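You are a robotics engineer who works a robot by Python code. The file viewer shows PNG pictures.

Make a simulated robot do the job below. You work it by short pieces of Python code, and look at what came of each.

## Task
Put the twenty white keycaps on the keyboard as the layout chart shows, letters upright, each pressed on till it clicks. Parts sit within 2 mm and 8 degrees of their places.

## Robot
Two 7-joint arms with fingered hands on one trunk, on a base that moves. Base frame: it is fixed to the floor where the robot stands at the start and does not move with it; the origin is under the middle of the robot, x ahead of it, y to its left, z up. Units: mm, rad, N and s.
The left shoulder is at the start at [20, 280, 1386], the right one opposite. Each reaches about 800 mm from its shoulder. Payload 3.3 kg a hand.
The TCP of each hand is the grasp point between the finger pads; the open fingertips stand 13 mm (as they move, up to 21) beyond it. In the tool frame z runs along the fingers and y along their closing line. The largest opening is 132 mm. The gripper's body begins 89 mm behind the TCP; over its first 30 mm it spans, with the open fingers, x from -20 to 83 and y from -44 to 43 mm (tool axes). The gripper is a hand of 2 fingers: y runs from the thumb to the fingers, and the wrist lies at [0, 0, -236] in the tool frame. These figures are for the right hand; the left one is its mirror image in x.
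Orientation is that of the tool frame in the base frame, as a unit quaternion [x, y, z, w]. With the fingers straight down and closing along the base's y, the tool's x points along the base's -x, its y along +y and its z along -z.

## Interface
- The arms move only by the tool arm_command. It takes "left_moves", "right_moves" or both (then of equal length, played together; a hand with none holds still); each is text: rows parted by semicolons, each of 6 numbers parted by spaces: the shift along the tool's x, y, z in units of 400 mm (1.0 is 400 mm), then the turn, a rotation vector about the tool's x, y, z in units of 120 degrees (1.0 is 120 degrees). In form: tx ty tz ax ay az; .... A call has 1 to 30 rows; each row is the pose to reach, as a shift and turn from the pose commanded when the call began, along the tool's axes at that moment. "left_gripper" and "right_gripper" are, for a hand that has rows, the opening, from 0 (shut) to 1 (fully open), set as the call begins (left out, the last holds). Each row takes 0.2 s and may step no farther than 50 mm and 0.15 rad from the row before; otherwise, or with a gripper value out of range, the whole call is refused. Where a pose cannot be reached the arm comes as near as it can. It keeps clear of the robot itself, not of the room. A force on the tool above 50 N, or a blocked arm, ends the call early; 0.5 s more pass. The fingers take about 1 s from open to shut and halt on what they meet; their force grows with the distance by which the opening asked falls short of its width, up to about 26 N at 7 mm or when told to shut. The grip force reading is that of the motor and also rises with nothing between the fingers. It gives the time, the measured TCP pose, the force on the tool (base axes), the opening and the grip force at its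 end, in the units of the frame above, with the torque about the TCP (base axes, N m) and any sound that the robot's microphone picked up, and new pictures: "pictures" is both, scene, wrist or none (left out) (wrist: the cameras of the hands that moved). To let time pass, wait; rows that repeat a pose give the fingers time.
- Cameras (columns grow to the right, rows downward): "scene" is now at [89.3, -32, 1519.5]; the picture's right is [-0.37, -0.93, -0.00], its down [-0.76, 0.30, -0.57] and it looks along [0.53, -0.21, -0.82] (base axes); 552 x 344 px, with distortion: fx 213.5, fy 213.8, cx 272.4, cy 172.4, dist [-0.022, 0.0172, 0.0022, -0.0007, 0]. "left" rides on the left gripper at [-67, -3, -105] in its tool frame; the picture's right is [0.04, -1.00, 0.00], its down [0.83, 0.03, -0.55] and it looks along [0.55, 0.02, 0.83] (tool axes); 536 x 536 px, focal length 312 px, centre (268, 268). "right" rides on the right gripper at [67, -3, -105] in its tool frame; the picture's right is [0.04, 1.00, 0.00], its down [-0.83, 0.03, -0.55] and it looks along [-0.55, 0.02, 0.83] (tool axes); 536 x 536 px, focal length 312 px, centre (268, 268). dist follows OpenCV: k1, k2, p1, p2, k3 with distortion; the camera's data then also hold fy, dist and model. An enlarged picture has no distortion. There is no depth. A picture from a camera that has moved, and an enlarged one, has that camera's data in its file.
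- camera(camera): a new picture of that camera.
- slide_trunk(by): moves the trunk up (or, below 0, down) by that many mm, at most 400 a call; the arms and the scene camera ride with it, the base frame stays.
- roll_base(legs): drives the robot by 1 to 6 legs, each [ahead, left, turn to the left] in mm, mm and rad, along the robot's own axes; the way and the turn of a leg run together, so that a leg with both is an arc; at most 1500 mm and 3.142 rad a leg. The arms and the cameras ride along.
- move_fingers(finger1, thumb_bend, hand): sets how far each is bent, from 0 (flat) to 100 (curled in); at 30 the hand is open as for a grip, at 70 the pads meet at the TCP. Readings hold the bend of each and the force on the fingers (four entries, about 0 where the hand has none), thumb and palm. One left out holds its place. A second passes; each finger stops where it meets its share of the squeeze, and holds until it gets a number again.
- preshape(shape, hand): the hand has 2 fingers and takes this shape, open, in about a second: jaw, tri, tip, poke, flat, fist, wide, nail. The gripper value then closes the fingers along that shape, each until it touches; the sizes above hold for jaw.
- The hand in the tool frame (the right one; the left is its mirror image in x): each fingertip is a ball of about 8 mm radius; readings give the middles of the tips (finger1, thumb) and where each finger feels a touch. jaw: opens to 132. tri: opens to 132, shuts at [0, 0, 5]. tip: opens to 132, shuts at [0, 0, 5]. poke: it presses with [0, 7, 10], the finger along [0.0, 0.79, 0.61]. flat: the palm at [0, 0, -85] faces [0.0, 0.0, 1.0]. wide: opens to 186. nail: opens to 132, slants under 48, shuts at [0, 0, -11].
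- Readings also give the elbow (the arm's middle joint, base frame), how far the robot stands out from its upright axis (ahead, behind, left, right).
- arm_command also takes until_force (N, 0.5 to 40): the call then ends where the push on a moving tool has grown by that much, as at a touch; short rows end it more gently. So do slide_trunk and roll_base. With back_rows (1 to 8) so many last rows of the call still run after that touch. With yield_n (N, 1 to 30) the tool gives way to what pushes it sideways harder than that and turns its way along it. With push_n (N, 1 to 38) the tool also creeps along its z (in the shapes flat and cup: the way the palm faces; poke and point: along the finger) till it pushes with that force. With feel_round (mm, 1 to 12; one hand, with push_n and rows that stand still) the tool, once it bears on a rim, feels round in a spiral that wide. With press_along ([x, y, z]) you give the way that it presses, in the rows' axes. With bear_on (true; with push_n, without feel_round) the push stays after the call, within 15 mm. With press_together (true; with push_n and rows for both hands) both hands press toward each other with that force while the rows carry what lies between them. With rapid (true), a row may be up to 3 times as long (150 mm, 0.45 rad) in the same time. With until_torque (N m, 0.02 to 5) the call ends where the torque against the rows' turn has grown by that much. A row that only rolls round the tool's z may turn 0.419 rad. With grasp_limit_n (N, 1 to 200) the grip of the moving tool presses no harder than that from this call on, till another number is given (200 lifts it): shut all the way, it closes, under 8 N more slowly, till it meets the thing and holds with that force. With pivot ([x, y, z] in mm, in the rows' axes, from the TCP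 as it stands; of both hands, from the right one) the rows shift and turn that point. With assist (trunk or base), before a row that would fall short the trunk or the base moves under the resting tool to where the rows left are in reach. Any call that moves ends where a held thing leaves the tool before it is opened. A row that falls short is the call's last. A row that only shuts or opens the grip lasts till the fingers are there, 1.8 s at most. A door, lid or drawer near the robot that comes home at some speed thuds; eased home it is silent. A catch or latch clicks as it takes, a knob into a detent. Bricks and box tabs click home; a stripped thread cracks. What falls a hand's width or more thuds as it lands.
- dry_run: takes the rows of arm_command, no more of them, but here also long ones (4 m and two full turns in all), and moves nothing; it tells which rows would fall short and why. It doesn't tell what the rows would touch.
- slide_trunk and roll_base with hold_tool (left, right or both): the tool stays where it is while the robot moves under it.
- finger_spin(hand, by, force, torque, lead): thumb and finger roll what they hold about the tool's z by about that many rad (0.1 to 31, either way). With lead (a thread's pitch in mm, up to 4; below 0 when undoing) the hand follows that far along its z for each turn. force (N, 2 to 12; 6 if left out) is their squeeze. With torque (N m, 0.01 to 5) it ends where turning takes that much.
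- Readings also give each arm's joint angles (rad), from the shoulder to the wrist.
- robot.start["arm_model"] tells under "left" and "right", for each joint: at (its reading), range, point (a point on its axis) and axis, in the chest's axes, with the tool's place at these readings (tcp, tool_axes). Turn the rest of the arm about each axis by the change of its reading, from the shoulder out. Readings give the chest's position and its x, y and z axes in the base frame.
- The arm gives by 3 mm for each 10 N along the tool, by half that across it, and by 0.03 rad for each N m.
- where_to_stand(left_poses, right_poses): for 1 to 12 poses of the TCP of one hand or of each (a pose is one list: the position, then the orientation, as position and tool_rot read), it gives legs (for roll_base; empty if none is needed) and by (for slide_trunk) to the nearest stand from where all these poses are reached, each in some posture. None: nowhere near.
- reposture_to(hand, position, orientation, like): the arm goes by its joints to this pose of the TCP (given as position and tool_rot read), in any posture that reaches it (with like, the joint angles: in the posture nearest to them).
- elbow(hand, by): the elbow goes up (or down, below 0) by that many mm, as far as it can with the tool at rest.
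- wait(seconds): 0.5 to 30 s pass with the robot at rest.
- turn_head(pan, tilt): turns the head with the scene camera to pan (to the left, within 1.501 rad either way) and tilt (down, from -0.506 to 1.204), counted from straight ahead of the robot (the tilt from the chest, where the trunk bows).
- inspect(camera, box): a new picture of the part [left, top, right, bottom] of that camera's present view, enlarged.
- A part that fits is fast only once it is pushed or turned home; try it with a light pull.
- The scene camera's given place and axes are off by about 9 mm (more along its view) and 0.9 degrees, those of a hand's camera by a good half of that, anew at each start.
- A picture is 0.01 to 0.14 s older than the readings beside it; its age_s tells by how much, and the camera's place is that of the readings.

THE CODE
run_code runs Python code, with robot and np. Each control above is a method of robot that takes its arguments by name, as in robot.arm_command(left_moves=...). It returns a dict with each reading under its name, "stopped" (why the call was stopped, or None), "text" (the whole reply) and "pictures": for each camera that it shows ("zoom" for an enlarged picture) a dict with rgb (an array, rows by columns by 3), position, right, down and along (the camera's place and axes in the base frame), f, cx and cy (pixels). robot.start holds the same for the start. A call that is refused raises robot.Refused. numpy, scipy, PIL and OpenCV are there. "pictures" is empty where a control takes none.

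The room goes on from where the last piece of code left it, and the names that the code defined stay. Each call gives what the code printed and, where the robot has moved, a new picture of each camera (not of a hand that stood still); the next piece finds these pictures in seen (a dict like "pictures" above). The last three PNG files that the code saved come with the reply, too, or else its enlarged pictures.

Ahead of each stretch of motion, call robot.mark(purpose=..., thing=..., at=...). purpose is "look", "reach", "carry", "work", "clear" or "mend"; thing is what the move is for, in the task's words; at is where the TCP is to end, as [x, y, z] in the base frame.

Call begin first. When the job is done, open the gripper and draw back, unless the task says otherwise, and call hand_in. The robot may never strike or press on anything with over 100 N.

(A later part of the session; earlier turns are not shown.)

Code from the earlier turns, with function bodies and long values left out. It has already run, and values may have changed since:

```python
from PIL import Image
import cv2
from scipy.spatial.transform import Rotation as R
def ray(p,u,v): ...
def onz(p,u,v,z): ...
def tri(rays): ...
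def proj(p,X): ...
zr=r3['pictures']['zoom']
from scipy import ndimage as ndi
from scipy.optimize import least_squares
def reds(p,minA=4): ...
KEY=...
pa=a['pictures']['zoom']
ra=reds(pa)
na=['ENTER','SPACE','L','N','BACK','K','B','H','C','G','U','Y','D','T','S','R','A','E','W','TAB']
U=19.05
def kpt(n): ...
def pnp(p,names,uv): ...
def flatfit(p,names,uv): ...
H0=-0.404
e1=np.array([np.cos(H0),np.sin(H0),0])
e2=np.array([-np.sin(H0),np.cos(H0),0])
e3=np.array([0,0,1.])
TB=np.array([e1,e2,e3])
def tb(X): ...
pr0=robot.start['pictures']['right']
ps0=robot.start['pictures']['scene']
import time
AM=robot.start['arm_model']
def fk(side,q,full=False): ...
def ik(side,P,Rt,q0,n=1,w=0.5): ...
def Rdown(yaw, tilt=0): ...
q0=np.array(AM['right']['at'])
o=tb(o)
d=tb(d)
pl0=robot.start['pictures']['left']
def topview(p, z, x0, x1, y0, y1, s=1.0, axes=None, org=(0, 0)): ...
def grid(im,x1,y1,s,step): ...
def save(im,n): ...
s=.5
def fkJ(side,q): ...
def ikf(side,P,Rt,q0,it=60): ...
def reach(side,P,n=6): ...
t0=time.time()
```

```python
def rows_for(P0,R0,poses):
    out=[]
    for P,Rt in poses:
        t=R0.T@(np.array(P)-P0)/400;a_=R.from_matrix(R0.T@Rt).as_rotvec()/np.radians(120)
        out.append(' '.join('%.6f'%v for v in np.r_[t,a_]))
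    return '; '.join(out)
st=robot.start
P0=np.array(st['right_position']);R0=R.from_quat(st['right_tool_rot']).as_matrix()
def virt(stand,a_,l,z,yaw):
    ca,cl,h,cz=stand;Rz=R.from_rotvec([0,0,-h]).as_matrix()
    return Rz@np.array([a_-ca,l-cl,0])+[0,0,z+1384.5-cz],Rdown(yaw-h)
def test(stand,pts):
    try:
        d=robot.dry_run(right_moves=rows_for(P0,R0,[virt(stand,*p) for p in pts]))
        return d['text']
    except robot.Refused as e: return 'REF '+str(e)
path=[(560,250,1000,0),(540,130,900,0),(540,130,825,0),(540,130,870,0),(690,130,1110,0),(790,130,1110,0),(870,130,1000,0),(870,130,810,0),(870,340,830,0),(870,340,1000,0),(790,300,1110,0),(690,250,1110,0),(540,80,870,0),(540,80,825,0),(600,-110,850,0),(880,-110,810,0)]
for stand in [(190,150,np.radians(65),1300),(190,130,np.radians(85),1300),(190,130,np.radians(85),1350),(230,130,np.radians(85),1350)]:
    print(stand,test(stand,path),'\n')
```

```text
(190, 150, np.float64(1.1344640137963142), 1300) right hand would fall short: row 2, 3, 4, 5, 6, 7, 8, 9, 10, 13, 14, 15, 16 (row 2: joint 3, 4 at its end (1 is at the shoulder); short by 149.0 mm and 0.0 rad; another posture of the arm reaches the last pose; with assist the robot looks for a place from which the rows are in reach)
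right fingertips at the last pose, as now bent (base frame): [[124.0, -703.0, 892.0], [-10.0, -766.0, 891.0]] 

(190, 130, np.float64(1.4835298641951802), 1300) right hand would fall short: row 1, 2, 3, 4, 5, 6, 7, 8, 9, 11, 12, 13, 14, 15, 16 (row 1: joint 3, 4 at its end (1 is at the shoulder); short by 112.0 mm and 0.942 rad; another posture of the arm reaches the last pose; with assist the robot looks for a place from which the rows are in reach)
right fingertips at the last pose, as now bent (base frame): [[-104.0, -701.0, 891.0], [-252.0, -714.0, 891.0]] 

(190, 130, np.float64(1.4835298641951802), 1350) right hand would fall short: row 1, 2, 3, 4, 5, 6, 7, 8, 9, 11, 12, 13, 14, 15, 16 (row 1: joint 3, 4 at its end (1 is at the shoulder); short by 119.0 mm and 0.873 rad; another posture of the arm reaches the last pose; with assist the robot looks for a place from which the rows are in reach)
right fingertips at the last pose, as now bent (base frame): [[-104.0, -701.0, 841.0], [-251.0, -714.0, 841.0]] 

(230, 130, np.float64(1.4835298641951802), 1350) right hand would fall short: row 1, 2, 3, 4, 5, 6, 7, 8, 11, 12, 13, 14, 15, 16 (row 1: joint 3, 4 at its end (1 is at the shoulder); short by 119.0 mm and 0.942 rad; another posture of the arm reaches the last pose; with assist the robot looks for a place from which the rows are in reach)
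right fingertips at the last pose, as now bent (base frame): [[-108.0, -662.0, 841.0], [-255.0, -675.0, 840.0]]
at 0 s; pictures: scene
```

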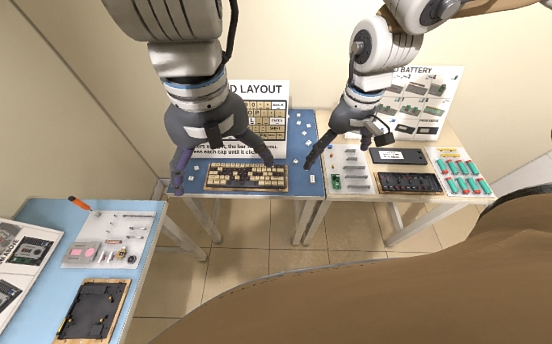

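```python
CH0=np.array([5.6,-2.6,1384.5])
def sols(stand,p,side='right',n=40,seed=0):
    P,Rt=virt(stand,*p[:4]);P=P-CH0
    if len(p)>4: Rt=Rt@R.from_rotvec([0,p[4],0]).as_matrix()
    rng=np.random.default_rng(seed);lo,hi=np.array(AM[side]['range']).T;out=[]
    ca,cl,h,cz=stand;Rz=R.from_rotvec([0,0,h]).as_matrix()
    for k in range(n):
        q,e,pts=ikf(side,P,Rt,rng.uniform(lo,hi),35)
        if e<1:
            W=(pts+[5.6,-2.6,0])@Rz.T+[ca,cl,cz]
            out.append((q,W[3],W[4],np.minimum(q-lo,hi-q)[:6].min()))
    out.sort(key=lambda s:-s[3]);return out
for stand in [(190,130,np.radians(85),1350),(215,130,np.radians(50),1330)]:
    print('STAND',stand)
    for p in [(540,130,825,0),(540,130,900,0),(690,130,1110,0),(870,130,810,0),(880,-110,810,0)]:
        S=sols(stand,p,n=50);print(p,len(S))
        for q,el,w,m in S[:5]: print('   ',q,el.round(),w.round(),round(m,2))
```

```text
STAND (190, 130, np.float64(1.4835298641951802), 1350)
(540, 130, 825, 0) 25
    [-0.57  1.19 -0.8   2.23 -0.28 -0.96  1.45] [ 729.   52. 1235.] [ 597.  123. 1102.] 0.29
    [ 0.35  1.26 -1.93  2.23 -0.02 -0.95  1.61] [ 742.  133. 1241.] [ 597.  132. 1103.] 0.28
    [ 0.18  1.27 -1.73  2.23 -0.06 -0.95  1.58] [ 742.  120. 1241.] [ 598.  131. 1103.] 0.28
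    [ 0.45  1.25 -2.05  2.23  0.01 -0.95  1.62] [ 742.  142. 1241.] [ 597.  133. 1103.] 0.28
    [-0.88  0.99 -0.32  2.22 -0.49 -0.97  1.32] [ 699.   -6. 1223.] [ 597.  116. 1101.] 0.27
(540, 130, 900, 0) 0
(690, 130, 1110, 0) 0
(870, 130, 810, 0) 37
    [ 0.39  1.45 -1.86  1.14 -0.11  0.32  1.48] [ 757.  118. 1292.] [ 848.  132. 1114.] 0.7
    [-0.59  1.36 -0.49  1.09 -0.49  0.25  1.15] [ 750.   82. 1277.] [ 854.  137. 1115.] 0.56
    [-0.64  1.33 -0.37  1.08 -0.55  0.23  1.09] [ 748.   77. 1273.] [ 856.  138. 1115.] 0.51
    [-0.64  1.33 -0.36  1.08 -0.56  0.23  1.08] [ 748.   76. 1272.] [ 856.  138. 1115.] 0.51
    [-0.65  1.32 -0.32  1.07 -0.58  0.22  1.05] [ 747.   74. 1270.] [ 857.  138. 1115.] 0.5
(880, -110, 810, 0) 31
    [-0.45  0.76  2.2   0.29  0.05 -1.15 -2.14] [ 679.    9. 1183.] [ 826.  -75. 1075.] 0.25
    [-0.48  0.75  2.17  0.28 -0.09 -1.14 -2.  ] [ 677.    3. 1184.] [ 821.  -83. 1076.] 0.24
    [2.43 2.2  2.28 0.23 0.14 0.87 1.19] [ 683.   -2. 1196.] [ 829.  -90. 1092.] 0.19
    [-0.69  0.95 -0.67  0.22 -0.15  0.87  0.89] [ 688.    7. 1196.] [ 838.  -76. 1092.] 0.19
    [-0.69  0.95 -0.67  0.22 -0.15  0.87  0.89] [ 688.    7. 1196.] [ 838.  -76. 1092.] 0.19
STAND (215, 130, np.float64(0.8726646259971648), 1330)
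(540, 130, 825, 0) 11
    [ 1.21  0.6  -2.15  2.06 -0.96 -0.61  2.22] [ 704.   51. 1228.] [ 572.  155. 1119.] 0.41
    [ 1.12  0.65 -2.01  2.05 -1.06 -0.63  2.19] [ 702.   33. 1213.] [ 574.  154. 1118.] 0.41
    [ 1.12  0.65 -2.01  2.05 -1.06 -0.64  2.19] [ 702.   33. 1213.] [ 574.  154. 1118.] 0.4
    [ 1.05  0.67 -1.91  2.04 -1.12 -0.65  2.16] [ 700.   22. 1203.] [ 576.  154. 1118.] 0.34
    [ 1.01  0.68 -1.86  2.04 -1.16 -0.66  2.15] [ 698.   17. 1197.] [ 576.  154. 1117.] 0.31
(540, 130, 900, 0) 7
    [ 1.34  0.64 -2.    2.32 -1.26 -0.51  2.51] [ 715.   50. 1265.] [ 561.  158. 1198.] 0.19
    [ 1.47  0.58 -2.18  2.32 -1.11 -0.5   2.52] [ 714.   69. 1290.] [ 560.  158. 1198.] 0.19
    [ 1.31  0.66 -1.95  2.32 -1.3  -0.52  2.51] [ 715.   46. 1258.] [ 561.  158. 1198.] 0.17
    [ 1.27  0.67 -1.89  2.32 -1.35 -0.52  2.5 ] [ 714.   41. 1250.] [ 561.  158. 1198.] 0.12
    [ 1.19  0.68 -1.79  2.32 -1.43 -0.53  2.5 ] [ 712.   33. 1236.] [ 561.  158. 1198.] 0.04
(690, 130, 1110, 0) 24
    [-0.65  2.25  0.68  2.21 -1.17  0.36  2.01] [ 696.  -69. 1475.] [ 667.  119. 1413.] 0.3
    [-0.58  2.31  0.55  2.21 -1.07  0.37  2.02] [ 687.  -64. 1491.] [ 667.  119. 1412.] 0.26
    [-0.54  2.36  0.46  2.22 -0.98  0.38  2.03] [ 678.  -59. 1504.] [ 666.  118. 1412.] 0.21
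    [-0.54  2.36  0.46  2.22 -0.97  0.38  2.03] [ 678.  -59. 1505.] [ 666.  118. 1412.] 0.2
    [ 2.43  0.93 -2.37  2.2  -1.25  0.35  2.  ] [ 702.  -71. 1462.] [ 668.  120. 1413.] 0.2
(870, 130, 810, 0) 28
    [ 0.66  0.48  0.2   0.54 -0.75 -1.21 -0.44] [ 666.   14. 1148.] [ 842.   70. 1071.] 0.5
    [ 0.79  0.22  0.58  0.51  0.78 -1.19 -2.01] [ 643.   81. 1151.] [ 810.  158. 1073.] 0.48
    [ 0.68  0.49  0.15  0.5  -0.79 -1.18 -0.4 ] [ 670.   14. 1152.] [ 845.   70. 1073.] 0.47
    [ 1.16  0.55 -2.15  0.45 -0.83  0.48  1.07] [ 695.   59. 1214.] [ 841.  146. 1109.] 0.42
    [ 1.14  0.54 -2.11  0.4  -0.86  0.48  1.02] [ 691.   63. 1210.] [ 842.  147. 1109.] 0.36
(880, -110, 810, 0) 28
    [ 0.78  1.12 -1.51  0.65 -0.89  0.29  0.49] [ 705. -110. 1225.] [ 871.  -92. 1114.] 0.57
    [ 0.25  0.72  0.8   0.63 -0.91 -1.22 -0.81] [ 648. -114. 1139.] [ 832. -156. 1071.] 0.55
    [ 0.6   0.52  1.06  0.62  0.93 -1.2  -2.7 ] [ 665.  -28. 1141.] [ 852.  -50. 1072.] 0.54
    [ 0.27  0.79  0.66  0.55 -0.99 -1.11 -0.69] [ 658. -119. 1152.] [ 840. -159. 1078.] 0.47
    [ 1.04  1.15 -2.1   0.82 -0.59  0.43  0.84] [ 713. -110. 1247.] [ 858.  -90. 1111.] 0.46
at 0 s; pictures: none, as the robot has not moved
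```

```python
path=[(600,0,950,0),(605,-87,860,0),(605,-87,810,0),(560,50,880,0),(553,157,825,0),(553,157,900,0),(564,306,810,0),(540,100,900,0),(534,-11,825,0),(534,-11,900,0),(521,-148,850,0),(521,-148,810,0),(700,-130,880,0),(881,-113,810,0),(881,-113,900,0),(878,-10,900,0),(878,-10,810,0)]
for stand in [(240,73,np.radians(40),1330),(240,73,np.radians(40),1300),(250,60,np.radians(35),1300),(265,50,np.radians(35),1330)]:
    print(stand,test(stand,path),'\n')
```

```text
(240, 73, np.float64(0.6981317007977318), 1330) right hand would fall short: row 5, 6, 7, 8, 9, 10, 11, 12, 13 (row 5: the arm would meet the other arm; short by 19.0 mm and 0.0 rad; another posture of the arm reaches the last pose; with assist the robot looks for a place from which the rows are in reach)
right fingertips at the last pose, as now bent (base frame): [[484.0, -416.0, 863.0], [389.0, -529.0, 863.0]] 

(240, 73, np.float64(0.6981317007977318), 1300) right hand would fall short: row 5, 6, 7, 8, 10, 11 (row 5: the arm would meet the other arm; short by 19.0 mm and 0.0 rad; another posture of the arm reaches the last pose; with assist the robot looks for a place from which the rows are in reach)
right fingertips at the last pose, as now bent (base frame): [[484.0, -416.0, 893.0], [389.0, -529.0, 893.0]] 

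(250, 60, np.float64(0.6108652381980153), 1300) right hand would fall short: row 5, 6, 7, 8, 11 (row 5: the arm would meet the other arm; short by 75.0 mm and 0.0 rad; another posture of the arm reaches the last pose; with assist the robot looks for a place from which the rows are in reach)
right fingertips at the last pose, as now bent (base frame): [[517.0, -356.0, 893.0], [433.0, -477.0, 893.0]] 

(265, 50, np.float64(0.6108652381980153), 1330) right hand would fall short: row 5, 6, 7, 8, 9 (row 5: the arm would meet the other arm; short by 106.0 mm and 0.0 rad; another posture of the arm reaches the last pose; with assist the robot looks for a place from which the rows are in reach)
right fingertips at the last pose, as now bent (base frame): [[511.0, -339.0, 863.0], [426.0, -460.0, 863.0]]
at 0 s; pictures: scene
```

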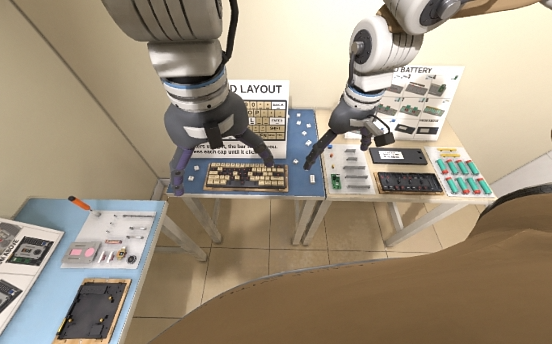

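```python
PL0=np.array(st['left_position']);RL0=R.from_quat(st['left_tool_rot']).as_matrix()
def test(stand,pts,park=(230,330,1200)):
    try:
        d=robot.dry_run(right_moves=rows_for(P0,R0,[virt(stand,*p) for p in pts]),left_moves=rows_for(PL0,RL0,[(np.array(park,float),RL0)]*len(pts)))
        return d['text']
    except robot.Refused as e: return 'REF '+str(e)
for park in [(230,330,1200),(300,300,1200),(280,300,1100)]:
  for stand in [(240,73,np.radians(40),1330),(240,73,np.radians(40),1300),(250,60,np.radians(35),1300)]:
    print(park,stand,test(stand,path,park).split('\n')[:2],'\n')
```

```text
(230, 330, 1200) (240, 73, np.float64(0.6981317007977318), 1330) ['left hand would fall short: row 1, 2, 3, 4, 5, 6, 7, 8, 9, 10, 11, 12, 13, 14, 15, 16, 17 (row 1: joint 3, 4 at its end (1 is at the shoulder); short by 68.0 mm and 0.0 rad; the last pose is in reach with the trunk moved by -50.0 mm; with assist the robot looks for a place from which the rows are in reach)', "right hand would fall short: row 7 (row 7: the arm would meet the robot's body; short by 18.0 mm and 0.0 rad; another posture of the arm reaches the last pose; with assist the robot looks for a place from which the rows are in reach)"] 

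(230, 330, 1200) (240, 73, np.float64(0.6981317007977318), 1300) ['left hand would fall short: row 1, 2, 3, 4, 5, 6, 7, 8, 9, 10, 11, 12, 13, 14, 15, 16, 17 (row 1: joint 3, 4 at its end (1 is at the shoulder); short by 68.0 mm and 0.0 rad; the last pose is in reach with the trunk moved by -50.0 mm; with assist the robot looks for a place from which the rows are in reach)', "right hand would fall short: row 7, 10, 11 (row 7: the arm would meet the robot's body; short by 7.0 mm and 0.0 rad; another posture of the arm reaches the last pose; with assist the robot looks for a place from which the rows are in reach)"] 

(230, 330, 1200) (250, 60, np.float64(0.6108652381980153), 1300) ['left hand would fall short: row 1, 2, 3, 4, 5, 6, 7, 8, 9, 10, 11, 12, 13, 14, 15, 16, 17 (row 1: joint 3, 4 at its end (1 is at the shoulder); short by 68.0 mm and 0.0 rad; the last pose is in reach with the trunk moved by -50.0 mm; with assist the robot looks for a place from which the rows are in reach)', "right hand would fall short: row 7, 8, 11 (row 7: the arm would meet the robot's body; short by 49.0 mm and 0.0 rad; another posture of the arm reaches the last pose; with assist the robot looks for a place from which the rows are in reach)"] 

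(300, 300, 1200) (240, 73, np.float64(0.6981317007977318), 1330) ["right hand would fall short: row 7 (row 7: the arm would meet the robot's body; short by 18.0 mm and 0.0 rad; another posture of the arm reaches the last pose; with assist the robot looks for a place from which the rows are in reach)", 'left fingertips at the last pose, as now bent (base frame): [[299.0, 374.0, 1197.0], [299.0, 225.0, 1197.0]]'] 

(300, 300, 1200) (240, 73, np.float64(0.6981317007977318), 1300) ["right hand would fall short: row 7, 10, 11 (row 7: the arm would meet the robot's body; short by 7.0 mm and 0.0 rad; another posture of the arm reaches the last pose; with assist the robot looks for a place from which the rows are in reach)", 'left fingertips at the last pose, as now bent (base frame): [[299.0, 374.0, 1197.0], [299.0, 225.0, 1197.0]]'] 

(300, 300, 1200) (250, 60, np.float64(0.6108652381980153), 1300) ["right hand would fall short: row 7, 8, 11 (row 7: the arm would meet the robot's body; short by 49.0 mm and 0.0 rad; another posture of the arm reaches the last pose; with assist the robot looks for a place from which the rows are in reach)", 'left fingertips at the last pose, as now bent (base frame): [[299.0, 374.0, 1197.0], [299.0, 225.0, 1197.0]]'] 

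(280, 300, 1100) (240, 73, np.float64(0.6981317007977318), 1330) ["right hand would fall short: row 7 (row 7: the arm would meet the robot's body; short by 18.0 mm and 0.0 rad; another posture of the arm reaches the last pose; with assist the robot looks for a place from which the rows are in reach)", 'left fingertips at the last pose, as now bent (base frame): [[279.0, 374.0, 1097.0], [279.0, 225.0, 1097.0]]'] 

(280, 300, 1100) (240, 73, np.float64(0.6981317007977318), 1300) ["right hand would fall short: row 7, 10, 11 (row 7: the arm would meet the robot's body; short by 7.0 mm and 0.0 rad; another posture of the arm reaches the last pose; with assist the robot looks for a place from which the rows are in reach)", 'left fingertips at the last pose, as now bent (base frame): [[279.0, 374.0, 1097.0], [279.0, 225.0, 1097.0]]'] 

(280, 300, 1100) (250, 60, np.float64(0.6108652381980153), 1300) ["right hand would fall short: row 7, 8, 11 (row 7: the arm would meet the robot's body; short by 49.0 mm and 0.0 rad; another posture of the arm reaches the last pose; with assist the robot looks for a place from which the rows are in reach)", 'left fingertips at the last pose, as now bent (base frame): [[279.0, 374.0, 1097.0], [279.0, 225.0, 1097.0]]']
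at 0 s; pictures: scene
```

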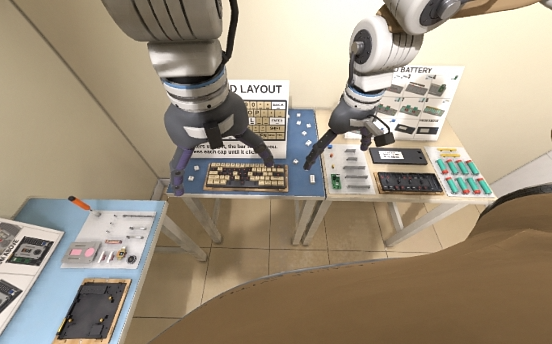

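```python
tgt=240*e1+73*e2; th=np.radians(40)+H0
d=tgt[:2]-np.array([-0.3,1.5]); v=R.from_rotvec([0,0,-th/2]).as_matrix()[:2,:2]@d/(np.sin(th/2)/(th/2))
Rz=R.from_rotvec([0,0,th]).as_matrix()
robot.mark(purpose='reach',thing='the keycaps and the keyboard',at=(tgt+Rz@P0).round().tolist())
o=robot.roll_base(legs=[[float(v[0]),float(v[1]),float(th)]])
print(tgt,th,o['text'])
```

```text
[249.38 -27.22   0.  ] 0.29413170079773177 time: 2.9
left_position: [533.1, 27.0, 1224.5]
left_tool_rot: [-0.149, 0.989, 0.0, -0.002]
left_ft_force: [-0.2, 0.2, 0.6]
left_ft_torque: [0.01, 0.0, -0.05]
left_opening: 131.9
left_finger_force: 0.1
left_shape: jaw
left_bend: [30.0, 30.0]
left_finger forces: [0.0, 0.0, 0.1, 0.0, 0.0, 0.0]
left_fingertips: [[0.1, 73.3, 4.9], [0.0, -75.2, 5.0]]
left_joint angles: [2.183, -0.251, -1.637, 1.546, -1.351, 0.593, -1.299]
left_elbow: [437.4, 218.8, 1540.9]
right_position: [625.1, -203.0, 1138.0]
right_tool_rot: [-0.149, 0.989, 0.0, -0.003]
right_ft_force: [0.3, -0.2, 0.9]
right_ft_torque: [-0.02, -0.01, 0.02]
right_opening: 131.8
right_finger_force: 0.1
right_shape: jaw
right_bend: [30.0, 30.0]
right_finger forces: [0.0, 0.1, 0.0, 0.1, 0.0, 0.0]
right_fingertips: [[-0.1, 73.5, 5.6], [-0.4, -73.8, 5.1]]
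right_joint angles: [1.934, 0.789, -1.758, 2.286, -1.459, 0.239, 1.487]
right_elbow: [613.7, -405.5, 1458.0]
trunk travel left (down, up): [-667.0, 94.0]
robot x, y, heading: [253.8, -28.9, 0.298]
stands out: [375.0, 298.0, 341.0, 534.0]
chest position: [259.4, -28.3, 1384.6]
chest axes: [[0.9553, 0.2957, -0.0051], [-0.2957, 0.9553, 0.0018], [0.0054, -0.0003, 1.0]]
head pan, tilt: [-0.379, 0.958]
at 3 s; pictures: scene, right, left
```

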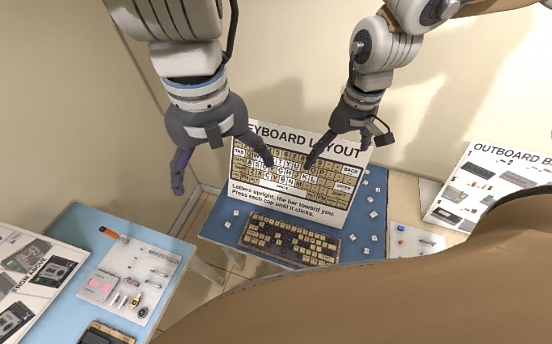

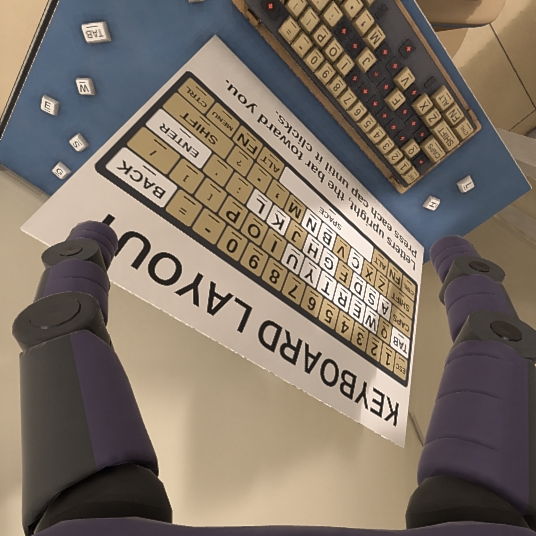

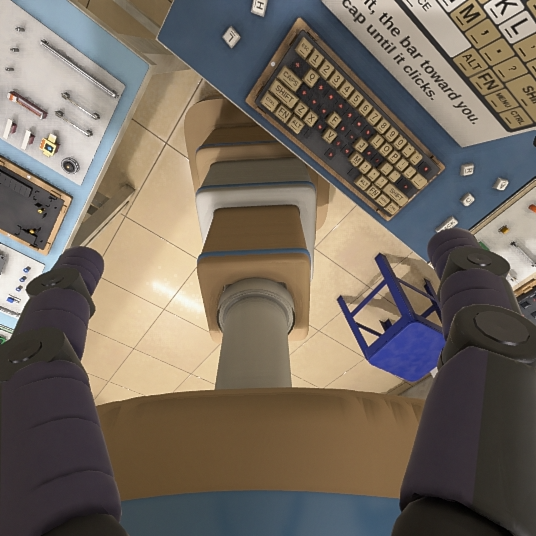

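```python
cur=o
def pose(o,side='right'): return np.array(o[side+'_position'],float),R.from_quat(o[side+'_tool_rot']).as_matrix()
pr1=seen['right'];pl1=seen['left'];ps1=seen['scene']
a1=robot.inspect(camera='right',box=[255,0,485,230])['pictures']['zoom']
b1=robot.inspect(camera='left',box=[240,10,450,220])['pictures']['zoom']
c1=robot.inspect(camera='scene',box=[220,115,380,230])['pictures']['zoom']
print('signtopR',tb(tri([ray(pr0,206,484),ray(pr1,21,229)])[0]),tri([ray(pr0,206,484),ray(pr1,21,229)])[1])
print('signfootR',tb(tri([ray(pr0,255,282),ray(pr1,216,35)])[0]))
print('signtopL',tb(tri([ray(ps1,225,118),ray(pr1,403,447)])[0]))
print(reds(a1,2));print(reds(b1,2))
```

```text
signtopR [ 779.99  -40.47 1059.85] [np.float64(1.949139021281607), np.float64(1.9491390212816504)]
signfootR [626.09 -46.02 802.15]
signtopL [ 801.87  434.26 1036.25]
[[ 35.55  13.95  71.  ]
 [206.41  72.03  55.  ]
 [232.34 106.9   55.  ]
 [357.56 113.73  68.  ]
 [302.62 120.89  63.  ]
 [326.16 153.03  57.  ]
 [281.69 171.8   50.  ]
 [232.35 182.31  48.  ]
 [304.71 202.28  48.  ]
 [255.93 212.49  48.  ]
 [369.98 214.59  45.  ]
 [278.96 241.21  49.  ]
 [348.21 259.8   42.  ]
 [301.18 269.08  46.  ]
 [368.57 286.98  41.  ]
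 [322.6  295.87  43.  ]
 [388.22 313.2   39.  ]
 [342.95 321.97  38.  ]
 [386.35 376.64  35.  ]]
[[146.51 139.99  28.  ]
 [206.42 197.33  31.  ]
 [163.45 210.77  25.  ]
 [231.59 221.38  30.  ]
 [189.34 234.73  25.  ]
 [256.51 245.13  26.  ]
 [214.32 257.81  29.  ]
 [280.4  268.06  24.  ]
 [303.22 290.28  21.  ]
 [203.41 297.78  25.  ]
 [262.51 302.24  25.  ]
 [325.95 311.86  15.  ]
 [285.31 323.4   21.  ]
 [250.48 340.24  19.  ]
 [273.21 360.32  21.  ]
 [329.07 364.37  14.  ]
 [231.34 368.92  21.  ]
 [350.44 384.02  17.  ]
 [473.81 405.57  23.  ]
 [422.49 450.93  16.  ]]
at 3 s; pictures: 035_zoom.png, 036_zoom.png, 037_zoom.png
```

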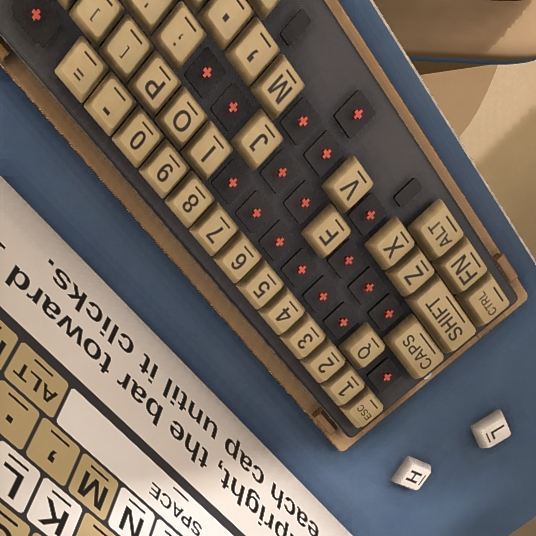

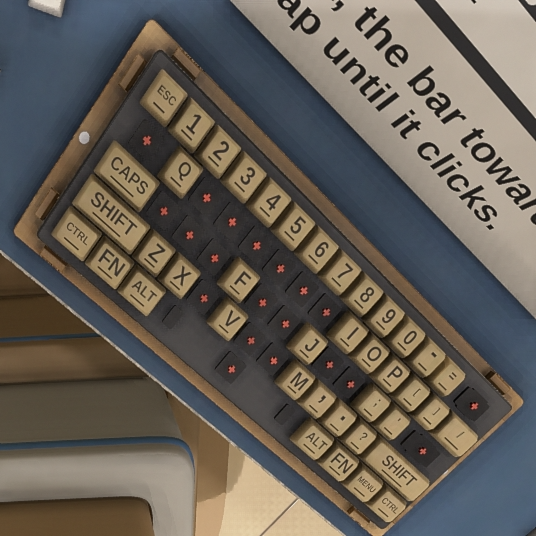

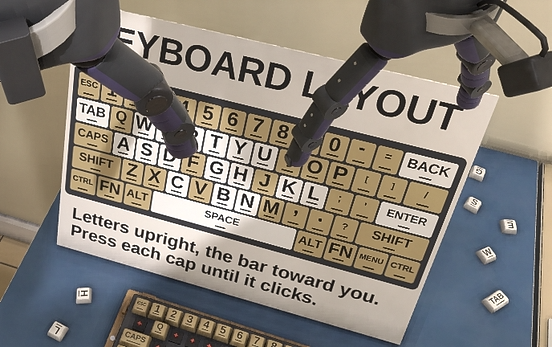

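```python
save(grid(topview(zr,809,480,900,-200,0,3),900,0,3,50),'caps_top.png')
def reproj_names(p,kb,tol=8):
    pts=reds(p,2)
    names=list(KEY);X=np.array([kpt(n) for n in names])@R.from_rotvec([0,0,kb[3]]).as_matrix().T+kb[:3]
    uv=proj(p,X);return names,uv,pts
n1=['BACK','L','K','SPACE','N','B','H','U','G','Y','C','T','D','R','S','E','A','W','TAB']
ra1=reds(a1,2);pnp(a1,n1,ra1);flatfit(a1,n1,ra1)
n2=['TAB','W','A','E','S','R','D','T','Y','C','G','U','H','B','N','K','SPACE','L','BACK','ENTER']
rb1=reds(b1,2);pnp(b1,n2,rb1);flatfit(b1,n2,rb1)
```

```text
rms 0.13104056329621744 origin [621.12   7.46 825.94] centre [ 529.75 -108.76  827.66] x [-0.395, -0.919, 0.009] z [0.015, 0.003, 1.0]
rms 7.269631408136361 origin [623.51 -15.75 890.43] centre [ 529.02 -114.31  833.71] x [-0.421, -0.801, -0.426] z [-0.091, -0.429, 0.899]
flat [621.25   7.48 826.94  -1.98] 0.23522952092199684 -0.4071429396554005 [ 529.69 -108.63  826.94]
rms 0.1197961558375842 origin [625.6    9.54 831.02] centre [ 535.16 -107.46  830.45] x [-0.387, -0.922, -0.006] z [0.005, -0.008, 1.0]
rms 4.665275383314706 origin [621.38  -6.35 749.44] centre [ 532.63 -113.9   798.66] x [-0.378, -0.862, 0.339] z [0.156, 0.302, 0.941]
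flat [625.53   9.33 829.57  -1.97] 0.1687296041623309 -0.3973998378364427 [ 535.11 -107.66  829.57]
at 3 s; pictures: caps_top.png
```

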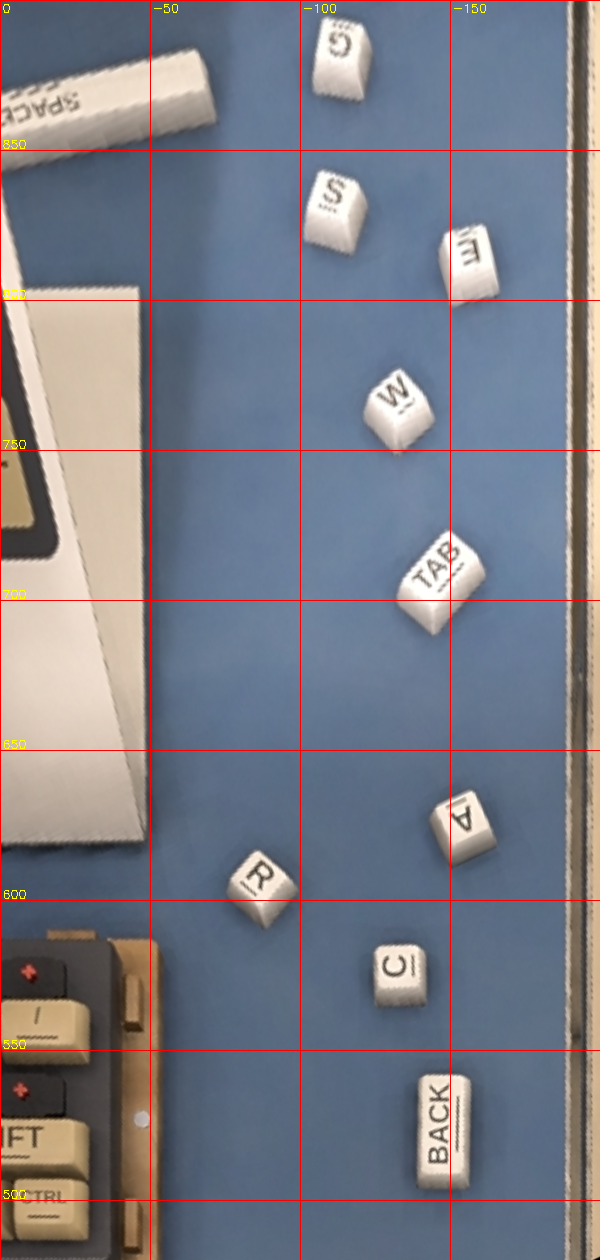

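```python
from scipy.spatial.transform import Slerp
def W(a_,l,z): return a_*e1+l*e2+z*e3
def RT(yaw_deg): return Rdown(H0+np.radians(yaw_deg))
def yaw_of(Rt):
    x=TB@(-Rt[:,0]);return np.degrees(np.arctan2(x[1],x[0]))
def chest(o): return np.array(o['chest position']),np.array(o['chest axes']).T
def smooth_poly(pts,rad):
    pts=[np.array(p,float) for p in pts];out=[pts[0]]
    for i in range(1,len(pts)-1):
        a_,b_,c_=pts[i-1],pts[i],pts[i+1]
        r1=min(rad,np.linalg.norm(b_-a_)*(.5 if i>1 else .8));r2=min(rad,np.linalg.norm(c_-b_)*(.5 if i<len(pts)-2 else .8))
        s_=b_+(a_-b_)/np.linalg.norm(a_-b_)*r1;e_=b_+(c_-b_)/np.linalg.norm(c_-b_)*r2
        for t in np.linspace(0,1,12): out.append((1-t)**2*s_+2*t*(1-t)*b_+t*t*e_)
    out.append(pts[-1]);return np.array(out)
def plan(P0,R0,vias,R1,turn=None,rad=50,step=42,astep=.135,win=(0,1),n=None):
    # vias: base-frame points, the last is the goal; turn: signed yaw change in degrees (to pick the long way round)
    C=smooth_poly([P0]+list(vias),rad);L=np.r_[0,np.cumsum(np.linalg.norm(np.diff(C,axis=0),axis=1))]
    if turn is None: turn=(yaw_of(R1)-yaw_of(R0)+180)%360-180
    Rz_=R.from_rotvec([0,0,np.radians(turn)]).as_matrix();res=R.from_matrix((Rz_@R0).T@R1).as_rotvec()
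    ss=np.linspace(0,1,801);w=np.clip((ss-win[0])/(win[1]-win[0]),0,1)
    ang=np.hypot(np.radians(turn),np.linalg.norm(res))
    cost=np.r_[0,np.cumsum(np.maximum(np.diff(ss)*L[-1]/step,np.diff(w)*ang/astep))]+1e-9*ss
    N=n or max(1,int(np.ceil(cost[-1]+(1 if cost[-1]>1.2 else 0))))
    sp=np.ones(N)
    if N>=3: sp[0]=.6;sp[-1]=.45
    cc=np.cumsum(sp)/sp.sum()*cost[-1];out=[]
    for c in cc:
        s_=np.interp(c,cost,ss);ww=np.interp(s_,ss,w)
        P=np.array([np.interp(s_*L[-1],L,C[:,i]) for i in range(3)])
        out.append((P,R.from_rotvec([0,0,np.radians(turn)*ww]).as_matrix()@R0@R.from_rotvec(res*ww).as_matrix()))
    return out
def predict(o,poses,side='right',show=True):
    c,A=chest(o);q=np.array(o[side+'_joint angles']);out=[]
    for P,Rt in poses:
        q,e,pts=ikf(side,A.T@(P-c),A.T@Rt,q);out.append((q,e,(pts@A.T+c)@TB.T))
    if show: print('pred q',q,'maxerr',round(max(x[1] for x in out),1),'elbow',out[-1][2][3].round(),'q7 range',round(min(x[0][6] for x in out),2),round(max(x[0][6] for x in out),2))
    return out
def rep(o,side='right'):
    P,Rt=pose(o,side)
    print('t',o['time'],'tb',tb(P),'yaw %.1f'%yaw_of(Rt),'tilt',(TB@Rt[:,2])[:2].round(3).tolist(),'F',o[side+'_ft_force'],'open',o[side+'_opening'],'grip',o[side+'_finger_force'],'stopped',o['stopped'])
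    print('   q',o[side+'_joint angles'],'elbow',tb(o[side+'_elbow']).round(),'tips',o[side+'_fingertips'],'ff',o[side+'_finger forces'],'chest z',o['chest position'][2])
    known=('time','left_','right_','trunk travel','robot x','stands out','chest ','head pan')
    for l in o['text'].split('\n'):
        if not l.startswith(known) or 'touch' in l: print('   >',l)
P,Rt=pose(cur);PL,RL=pose(cur,'left')
pp=plan(P,Rt,[W(606,-86,885)],RT(-42))
Rz=R.from_rotvec([0,0,0.298]).as_matrix()
park=np.array([253.8,-28.9,0])+Rz@np.array([300,300,1200.])
pl=plan(PL,RL,[park],RL,n=len(pp))
predict(cur,pp);predict(cur,pl,'left');print(len(pp),tb(park))
print(robot.dry_run(right_moves=rows_for(P,Rt,pp),left_moves=rows_for(PL,RL,pl))['text'])
```

```text
pred q [ 1.1   1.11 -2.07  2.14 -0.81 -0.64  2.26] maxerr 0.0 elbow [ 701. -233. 1304.] q7 range 1.54 2.26
pred q [ 2.23  0.83 -1.88  2.25 -1.45  0.45 -1.77] maxerr 0.1 elbow [  85.  566. 1510.] q7 range -1.77 -1.27
12 [ 280.07  495.98 1200.  ]
every row is in reach
left fingertips at the last pose, as now bent (base frame): [[428.0, 417.0, 1197.0], [472.0, 274.0, 1196.0]]
right fingertips at the last pose, as now bent (base frame): [[589.0, -286.0, 881.0], [455.0, -348.0, 881.0]]
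at 3 s; pictures: scene
```

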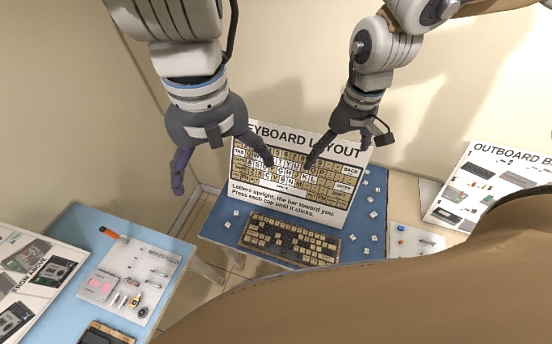

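```python
robot.mark(purpose='reach',thing='keycap R',at=W(606,-86,809).round().tolist())
cur=robot.arm_command(right_moves=rows_for(P,Rt,pp),left_moves=rows_for(PL,RL,pl),right_gripper=36/132)
rep(cur)
def zoom(X,half,cam='right',base=None):
    p=base or robot.camera(camera=cam)['pictures'][cam]
    u,v=proj(p,X);h,w=p['rgb'].shape[:2];half=int(half)
    l=int(np.clip(u-half,0,w-2*half));t=int(np.clip(v-half,0,h-2*half))
    return robot.inspect(camera=cam,box=[l,t,l+2*half,t+2*half])['pictures']['zoom']
p2=robot.camera(camera='right')['pictures']['right']
zR=zoom(W(605,-86,807),45,base=p2)
zt=zoom(pose(cur)[0],95,base=p2)
```

```text
t 6.4 tb [604.   -87.19 885.6 ] yaw -41.8 tilt [0.0, 0.002] F [0.4, -0.2, 0.4] open 36.2 grip 0.2 stopped None
   q [1.173, 1.098, -2.182, 2.166, -0.768, -0.649, 2.281] elbow [ 704. -230. 1310.] tips [[0.0, 25.7, 5.1], [0.2, -25.7, 4.3]] ff [0.1, 0.1, 0.0, 0.0, 0.0, 0.1] chest z 1384.3
   > left joints allow a turn about the tool's z of: [1.222, -4.712]
   > right joints allow a turn about the tool's z of: [0.698, -5.236]
at 6 s; pictures: scene, right, left, 042_zoom.png, 043_zoom.png
```

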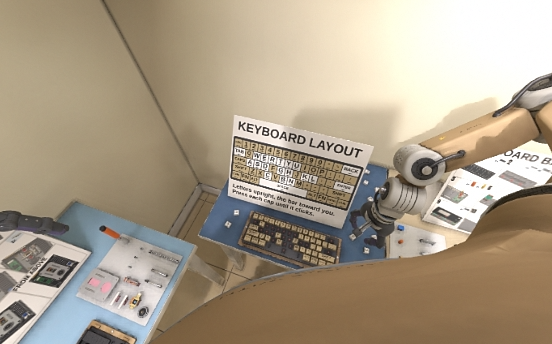

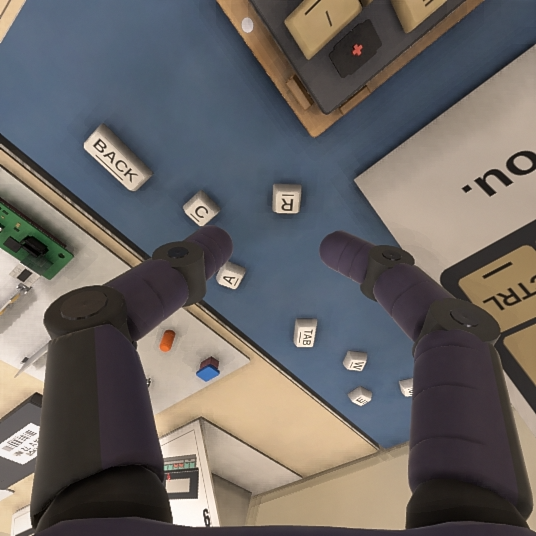

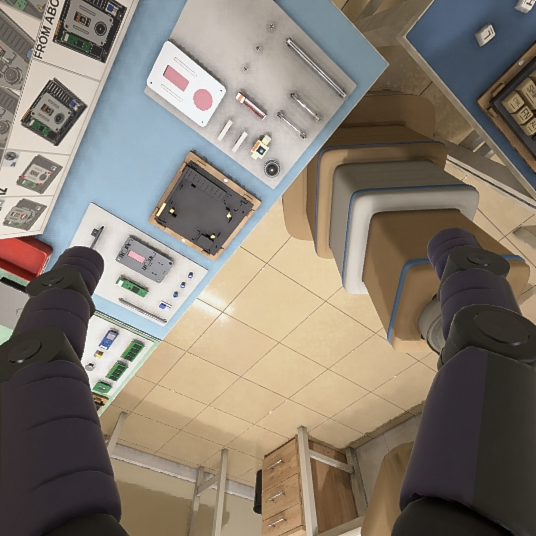

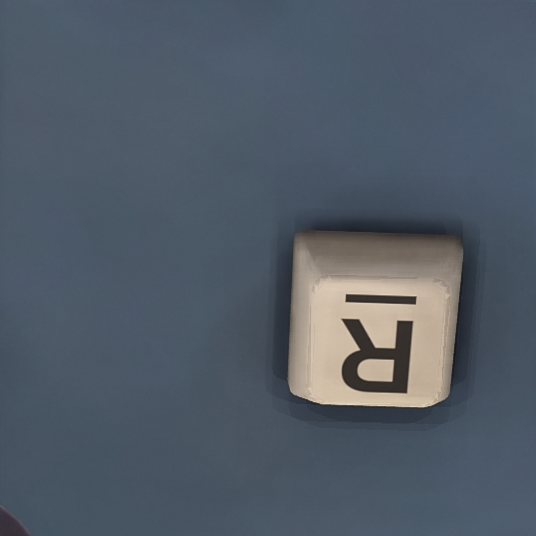

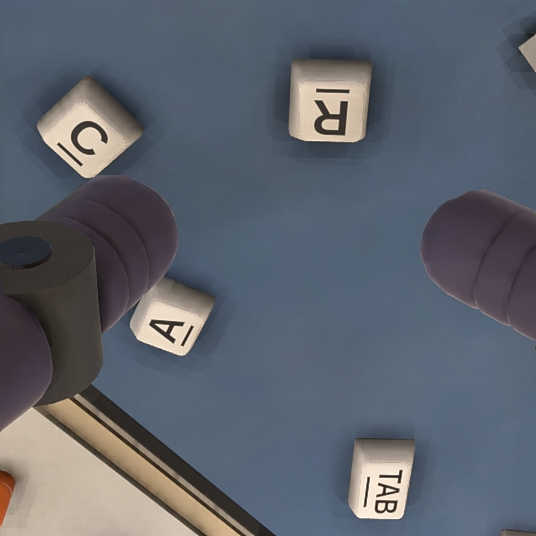

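```python
def camR(p): 
    M=np.array([p['right'],p['down'],p['along']]).T;u_,s_,v_=np.linalg.svd(M);return u_@v_
Ms=[];Ts=[]
for o_,p_ in [(robot.start,pr0),(o,pr1),(cur,p2)]:
    P,Rt=pose(o_);Ms.append(R.from_matrix(Rt.T@camR(p_)));Ts.append(Rt.T@(p_['position']-P))
    print(np.round(Rt.T@camR(p_),4).tolist(),Ts[-1])
P,Rt=pose(cur)
im=zt['rgb'].copy()
for t in cur['right_fingertips']:
    X=P+Rt@np.array(t);uv=proj(zt,X);rr=8*zt['f']/np.linalg.norm(X-zt['position']);print(uv,rr)
    cv2.circle(im,tuple(int(x) for x in uv),int(rr),(0,255,0),1)
save(im,'tips.png')
for z_ in (806,809,812):
    print(z_,[tb(onz(zR,*uv,z_))[:2] for uv in [(311,340),(447,340),(379,277),(376,406),(345,298),(416,300)]])
print([tb(onz(zR,*uv,800))[:2] for uv in [(295,232),(463,236)]])
zB=zoom(W(572,-14,822),45,base=p2)
print(reds(zB,2))
```

```text
[[0.0415, -0.8311, -0.5546], [0.9991, 0.0337, 0.0242], [-0.0014, -0.5551, 0.8318]] [  65.72   -2.23 -106.64]
[[0.0406, -0.8313, -0.5544], [0.9992, 0.0331, 0.0234], [-0.0011, -0.5549, 0.8319]] [  66.25   -1.96 -106.31]
[[0.0392, -0.8314, -0.5543], [0.9992, 0.0337, 0.0202], [0.0019, -0.5547, 0.832]] [  65.7    -1.49 -105.63]
[445.37 256.05] 53.44867150288144
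[ 93.05 245.44] 54.00705355694299
806 [array([614.08, -87.7 ]), array([623.18, -76.67]), array([613.2 , -78.02]), array([624.34, -86.98]), array([612.74, -82.11]), array([617.61, -76.56])]
809 [array([613.11, -87.  ]), array([622.06, -76.16]), array([612.25, -77.48]), array([623.2, -86.3]), array([611.79, -81.5 ]), array([616.58, -76.04])]
812 [array([612.13, -86.31]), array([620.94, -75.64]), array([611.29, -76.94]), array([622.06, -85.61]), array([610.84, -80.9 ]), array([615.55, -75.53])]
[array([605.64, -82.92]), array([617.21, -69.58])]
[[ 329.71  296.45 2408.  ]]
at 6 s; pictures: tips.png
```

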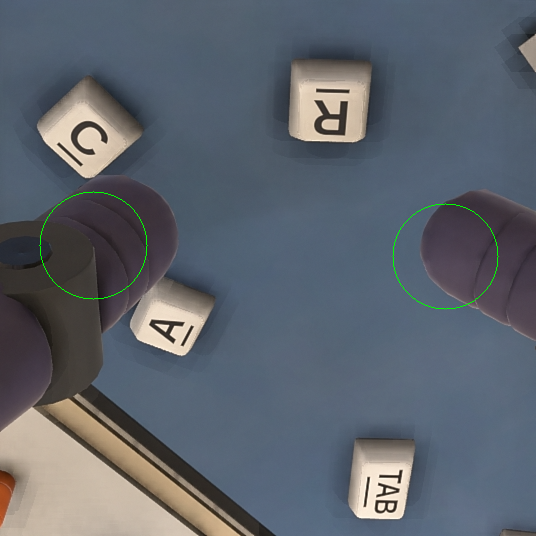

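```python
def ink(p,u,v,rad):
    g=p['rgb'].astype(float);h,w=g.shape[:2]
    gr=g[...,0];x0,x1,y0,y1=max(0,int(u-rad)),min(w,int(u+rad)),max(0,int(v-rad)),min(h,int(v+rad))
    c=gr[y0:y1,x0:x1];hi=np.percentile(c,95)
    m=c>0.72*hi;lab,n=ndi.label(m);i=np.argmax(np.bincount(lab.ravel())[1:])+1
    pts=np.argwhere(lab==i)[:,::-1].astype(np.int32);hull=cv2.convexHull(pts);M=np.zeros(c.shape,np.uint8);cv2.fillConvexPoly(M,hull,1)
    M=ndi.binary_erosion(M,iterations=max(1,int(rad/14)))
    wv=np.clip(0.72*hi-c,0,None)*M;ys,xs=np.mgrid[y0:y1,x0:x1]
    return np.array([(xs*wv).sum()/wv.sum(),(ys*wv).sum()/wv.sum()])
obs=[]  # (view picture, name, uv)
for n,uv,rad in [('BACK',(271,97),36),('C',(264,176),22),('A',(208,221),22),('R',(312,236),22),('TAB',(183,311),26),('W',(179,370),20),('E',(133,402),20)]:
    obs.append((zr,'cap'+n,ink(zr,*uv,rad)))
for n,uv,rad in [('TAB',(95,32),17),('W',(85,87),13),('E',(49,104),13)]:
    obs.append((pr1,'cap'+n,ink(pr1,*uv,rad)))
for n,uv,hf in [('BACK',(117,158),45),('R',(287,199),45),('TAB',(305,333),45),('W',(355,361),45),('E',(360,396),45)]:
    z_=robot.inspect(camera='right',box=[uv[0]-hf,uv[1]-hf,uv[0]+hf,uv[1]+hf])['pictures']['zoom']
    obs.append((z_,'cap'+n,ink(z_,268,268,240 if n=='BACK' else 110)))
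obs.append((zt,'capC',ink(zt,90,127,60)))
for n,uv in zip(na,ra): obs.append((pa,n,uv[:2]))
for n,uv in zip(n1,ra1): obs.append((a1,n,uv[:2]))
obs.append((zB,'BACK',reds(zB,2)[0,:2]))
obs+= [(zr,'pfoot',np.array([355.5,272])),(pr1,'pfoot',np.array([216,34.5])),(p2,'pfoot',np.array([354,179.]))]
for x in obs:
    if x[1].startswith('cap'): print(x[1],x[2],tb(onz(x[0],*x[2],809)))
def corr(p,c):
    Rc=camR(p);q=dict(p);R2=Rc@R.from_rotvec(c[3:6]).as_matrix()
    q['position']=np.array(p['position'])+Rc@c[:3];q['right'],q['down'],q['along']=R2.T
    return q
Pc,Rc_=pose(cur)
tipobs=[(Pc+Rc_@np.array([0,25.9,5.]),np.array([474,243.])),(Pc+Rc_@np.array([0,-25.9,5.]),np.array([124,230.]))]
names=sorted({x[1] for x in obs if x[1] not in KEY})
def fun(x):
    c=x[:6];kb=x[6:10];zc=x[10];pts=dict(zip(names,x[11:].reshape(-1,3)));res=[]
    for p,n,uv in obs:
        X=(R.from_rotvec([0,0,kb[3]]).apply(kpt(n))+kb[:3]) if n in KEY else pts[n]
        res+=list((proj(corr(p,c),X)-uv)*312/p['f']/(0.5 if n in KEY else .4))
    for n in names:
        if n.startswith('cap'): res.append((pts[n][2]-zc)/.2)
    for X,uv in tipobs: res+=list((proj(corr(zt,c),X)-uv)/4)
    return np.r_[res,c[:3]/5,c[3:]/.012]
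x0=np.r_[np.zeros(6),621,8,825,-1.975,809,np.concatenate([onz([o_ for o_ in obs if o_[1]==n][0][0],*[o_ for o_ in obs if o_[1]==n][0][2],809) for n in names])]
s=least_squares(fun,x0);print('rms',np.sqrt((s.fun**2).mean()),'cam',s.x[:3],np.degrees(s.x[3:6]),'kb',tb(s.x[6:9]),s.x[9]+np.pi/2,'zc',s.x[10])
for n,X in zip(names,s.x[11:].reshape(-1,3)): print(n,tb(X))
print(s.fun[:34].round(1),s.fun[-10:].round(1))
```

```text
capBACK [270.87 100.52] [ 524.17 -147.05  809.  ]
capC [263.3  178.82] [ 577.58 -132.15  809.  ]
capA [206.77 224.74] [ 627.36 -154.38  809.  ]
capR [310.14 239.5 ] [608.49 -86.5  809.  ]
capTAB [181.12 316.04] [ 711.7  -146.58  809.  ]
capW [177.53 373.86] [ 768.76 -132.03  809.  ]
capE [129.87 403.84] [ 816.67 -156.97  809.  ]
capTAB [92.46 32.41] [ 717.06 -147.59  809.  ]
capW [82.89 86.87] [ 774.65 -132.46  809.  ]
capE [ 46.19 104.24] [ 823.35 -157.8   809.  ]
capBACK [244.67 280.74] [ 534.11 -143.08  809.  ]
capR [271.33 295.12] [618.31 -82.2  809.  ]
capTAB [275.71 296.23] [ 720.91 -141.57  809.  ]
capW [281.56 293.56] [ 777.75 -126.85  809.  ]
capE [272.14 295.42] [ 825.61 -151.23  809.  ]
capC [ 83.52 138.56] [ 587.66 -128.24  809.  ]
rms 0.3837083471067943 cam [-4.3   0.38 -3.04] [-0.74  0.04 -0.07] kb [573.71 250.69 829.36] -0.40512676046001395 zc 809.9057418898965
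capA [ 636.99 -155.91  809.91]
capBACK [ 532.02 -148.5   809.89]
capC [ 586.35 -133.52  809.9 ]
capE [ 831.43 -158.36  809.97]
capR [617.46 -86.75 809.9 ]
capTAB [ 723.48 -148.    809.86]
capW [ 781.91 -132.99  809.91]
pfoot [631.82 -46.33 806.47]
[ 0.2  0.3 -0.1  0.1  0.  -0.   0.8 -0.2 -0.2  0.  -0.  -0.1 -0.2  0.1  1.1 -0.1  0.5  0.5  0.4  1.4 -0.1  0.1 -0.1  0.3 -0.2  0.9 -0.6  0.4 -1.4 -0.3 -0.
 -0.   0.5  0.2] [-0.7  0.2  0.3  0.3 -0.9  0.1 -0.6 -1.1  0.1 -0.1]
at 6 s; pictures: 048_zoom.png, 049_zoom.png, 050_zoom.png
```

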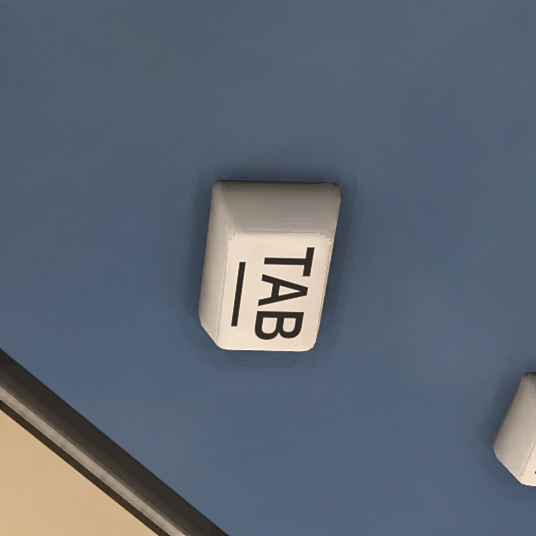

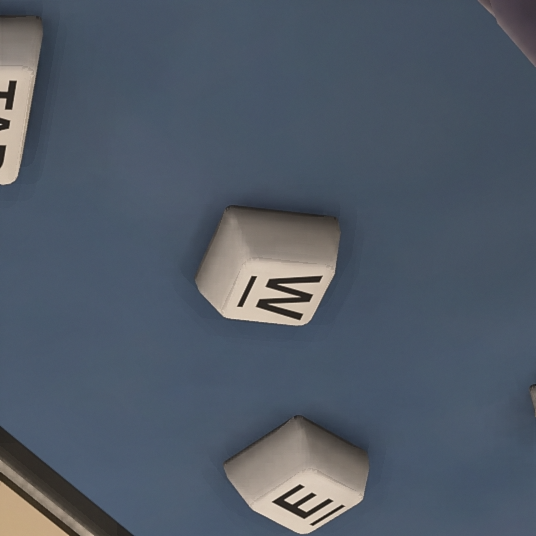

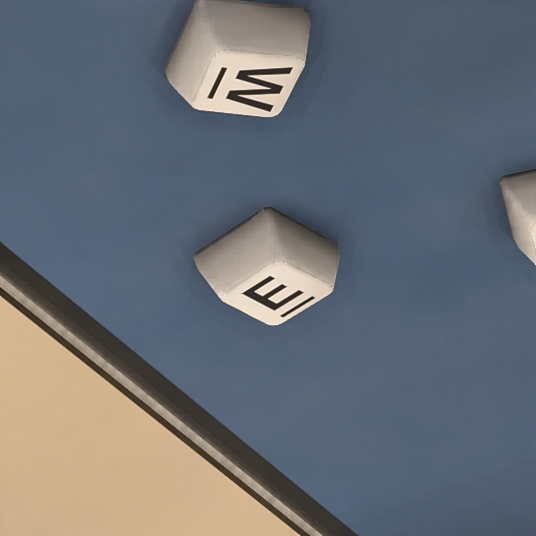

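```python
CAL=s.x[:6].copy();KB=s.x[6:10].copy();ZC=s.x[10];PT=dict(zip(names,s.x[11:].reshape(-1,3)))
from scipy.spatial import ConvexHull
def silhouette(p,u,v):
    im=cv2.GaussianBlur(p['rgb'].astype(np.float32),(0,0),.8)
    m=(im[...,0]-im[...,2])>-8
    m=ndi.binary_fill_holes(ndi.binary_opening(m,iterations=2));lab,n=ndi.label(m);mm=lab==lab[int(v),int(u)]
    big=cv2.resize(mm.astype(np.uint8),None,fx=2,fy=2,interpolation=cv2.INTER_NEAREST)
    c=max(cv2.findContours(big,cv2.RETR_EXTERNAL,cv2.CHAIN_APPROX_NONE)[0],key=len)[:,0]
    return (c[::6]+.5)/2
def rrect(a_,b_,r_,z,n=4):
    out=[]
    for k,(sx,sy) in enumerate([(1,1),(-1,1),(-1,-1),(1,-1)]):
        for t in np.linspace(0,np.pi/2,n)+k*np.pi/2: out.append([sx*(a_-r_)+r_*np.cos(t),sy*(b_-r_)+r_*np.sin(t),z])
    return np.array(out)
WID={'BACK':2,'TAB':1.5,'ENTER':2.25,'SPACE':6.25}
def capverts(n,g):
    ex=(WID.get(n,1)-1)*U/2
    return np.vstack([rrect(g[0]+ex,g[0],g[3],-g[2]),rrect(g[1]+ex,g[1],g[4],0)])
def hulldist(uv,pts):
    E=ConvexHull(uv).equations;return (pts@E[:,:2].T+E[:,2]).max(1)
def Rcap(yaw): return R.from_rotvec([0,0,H0-np.pi/2+np.radians(yaw)]).as_matrix()  # cap x = reading direction, y = up
V=[(x[0],x[1][3:],x[2]) for x in obs[10:15]]
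sil=[silhouette(p,*uv) for p,n,uv in V]
y0={'BACK':90,'R':-42,'TAB':45,'W':40,'E':-80}
def fun2(x):
    g=x[:5];res=[]
    for i,(p,n,uv) in enumerate(V):
        a_,l,yw=x[5+3*i:8+3*i];X=capverts(n,g)@Rcap(yw).T+W(a_,l,ZC)
        res+=list(hulldist(proj(corr(p,CAL),X),sil[i]))
    return np.array(res)
x0=np.r_[9,7,10,1,1.5,np.concatenate([[*tb(PT['cap'+n])[:2],y0[n]] for p,n,uv in V])]
s2_=least_squares(fun2,x0,loss='soft_l1');print(np.sqrt((s2_.fun**2).mean()),s2_.x[:5]);print(s2_.x[5:].reshape(-1,3))
ims=[]
for i,(p,n,uv) in enumerate(V):
    a_,l,yw=s2_.x[5+3*i:8+3*i];X=capverts(n,s2_.x[:5])@Rcap(yw).T+W(a_,l,ZC);q=proj(corr(p,CAL),X)
    im=p['rgb'].copy()
    for k in (q[:16],q[16:]): cv2.polylines(im,[(k-.5).round().astype(np.int32)],True,(0,255,0),1)
    ims.append(im[130:420,100:440])
save(np.hstack(ims[:4]),'fit.png')
```

```text
0.6799933835714446 [ 9.16  7.31  7.95 -0.    1.74]
[[ 533.47 -148.63   88.96]
 [ 616.87  -86.38  -41.27]
 [ 722.38 -147.47   48.29]
 [ 781.17 -133.02   41.3 ]
 [ 832.1  -157.24  -77.41]]
at 6 s; pictures: fit.png
```

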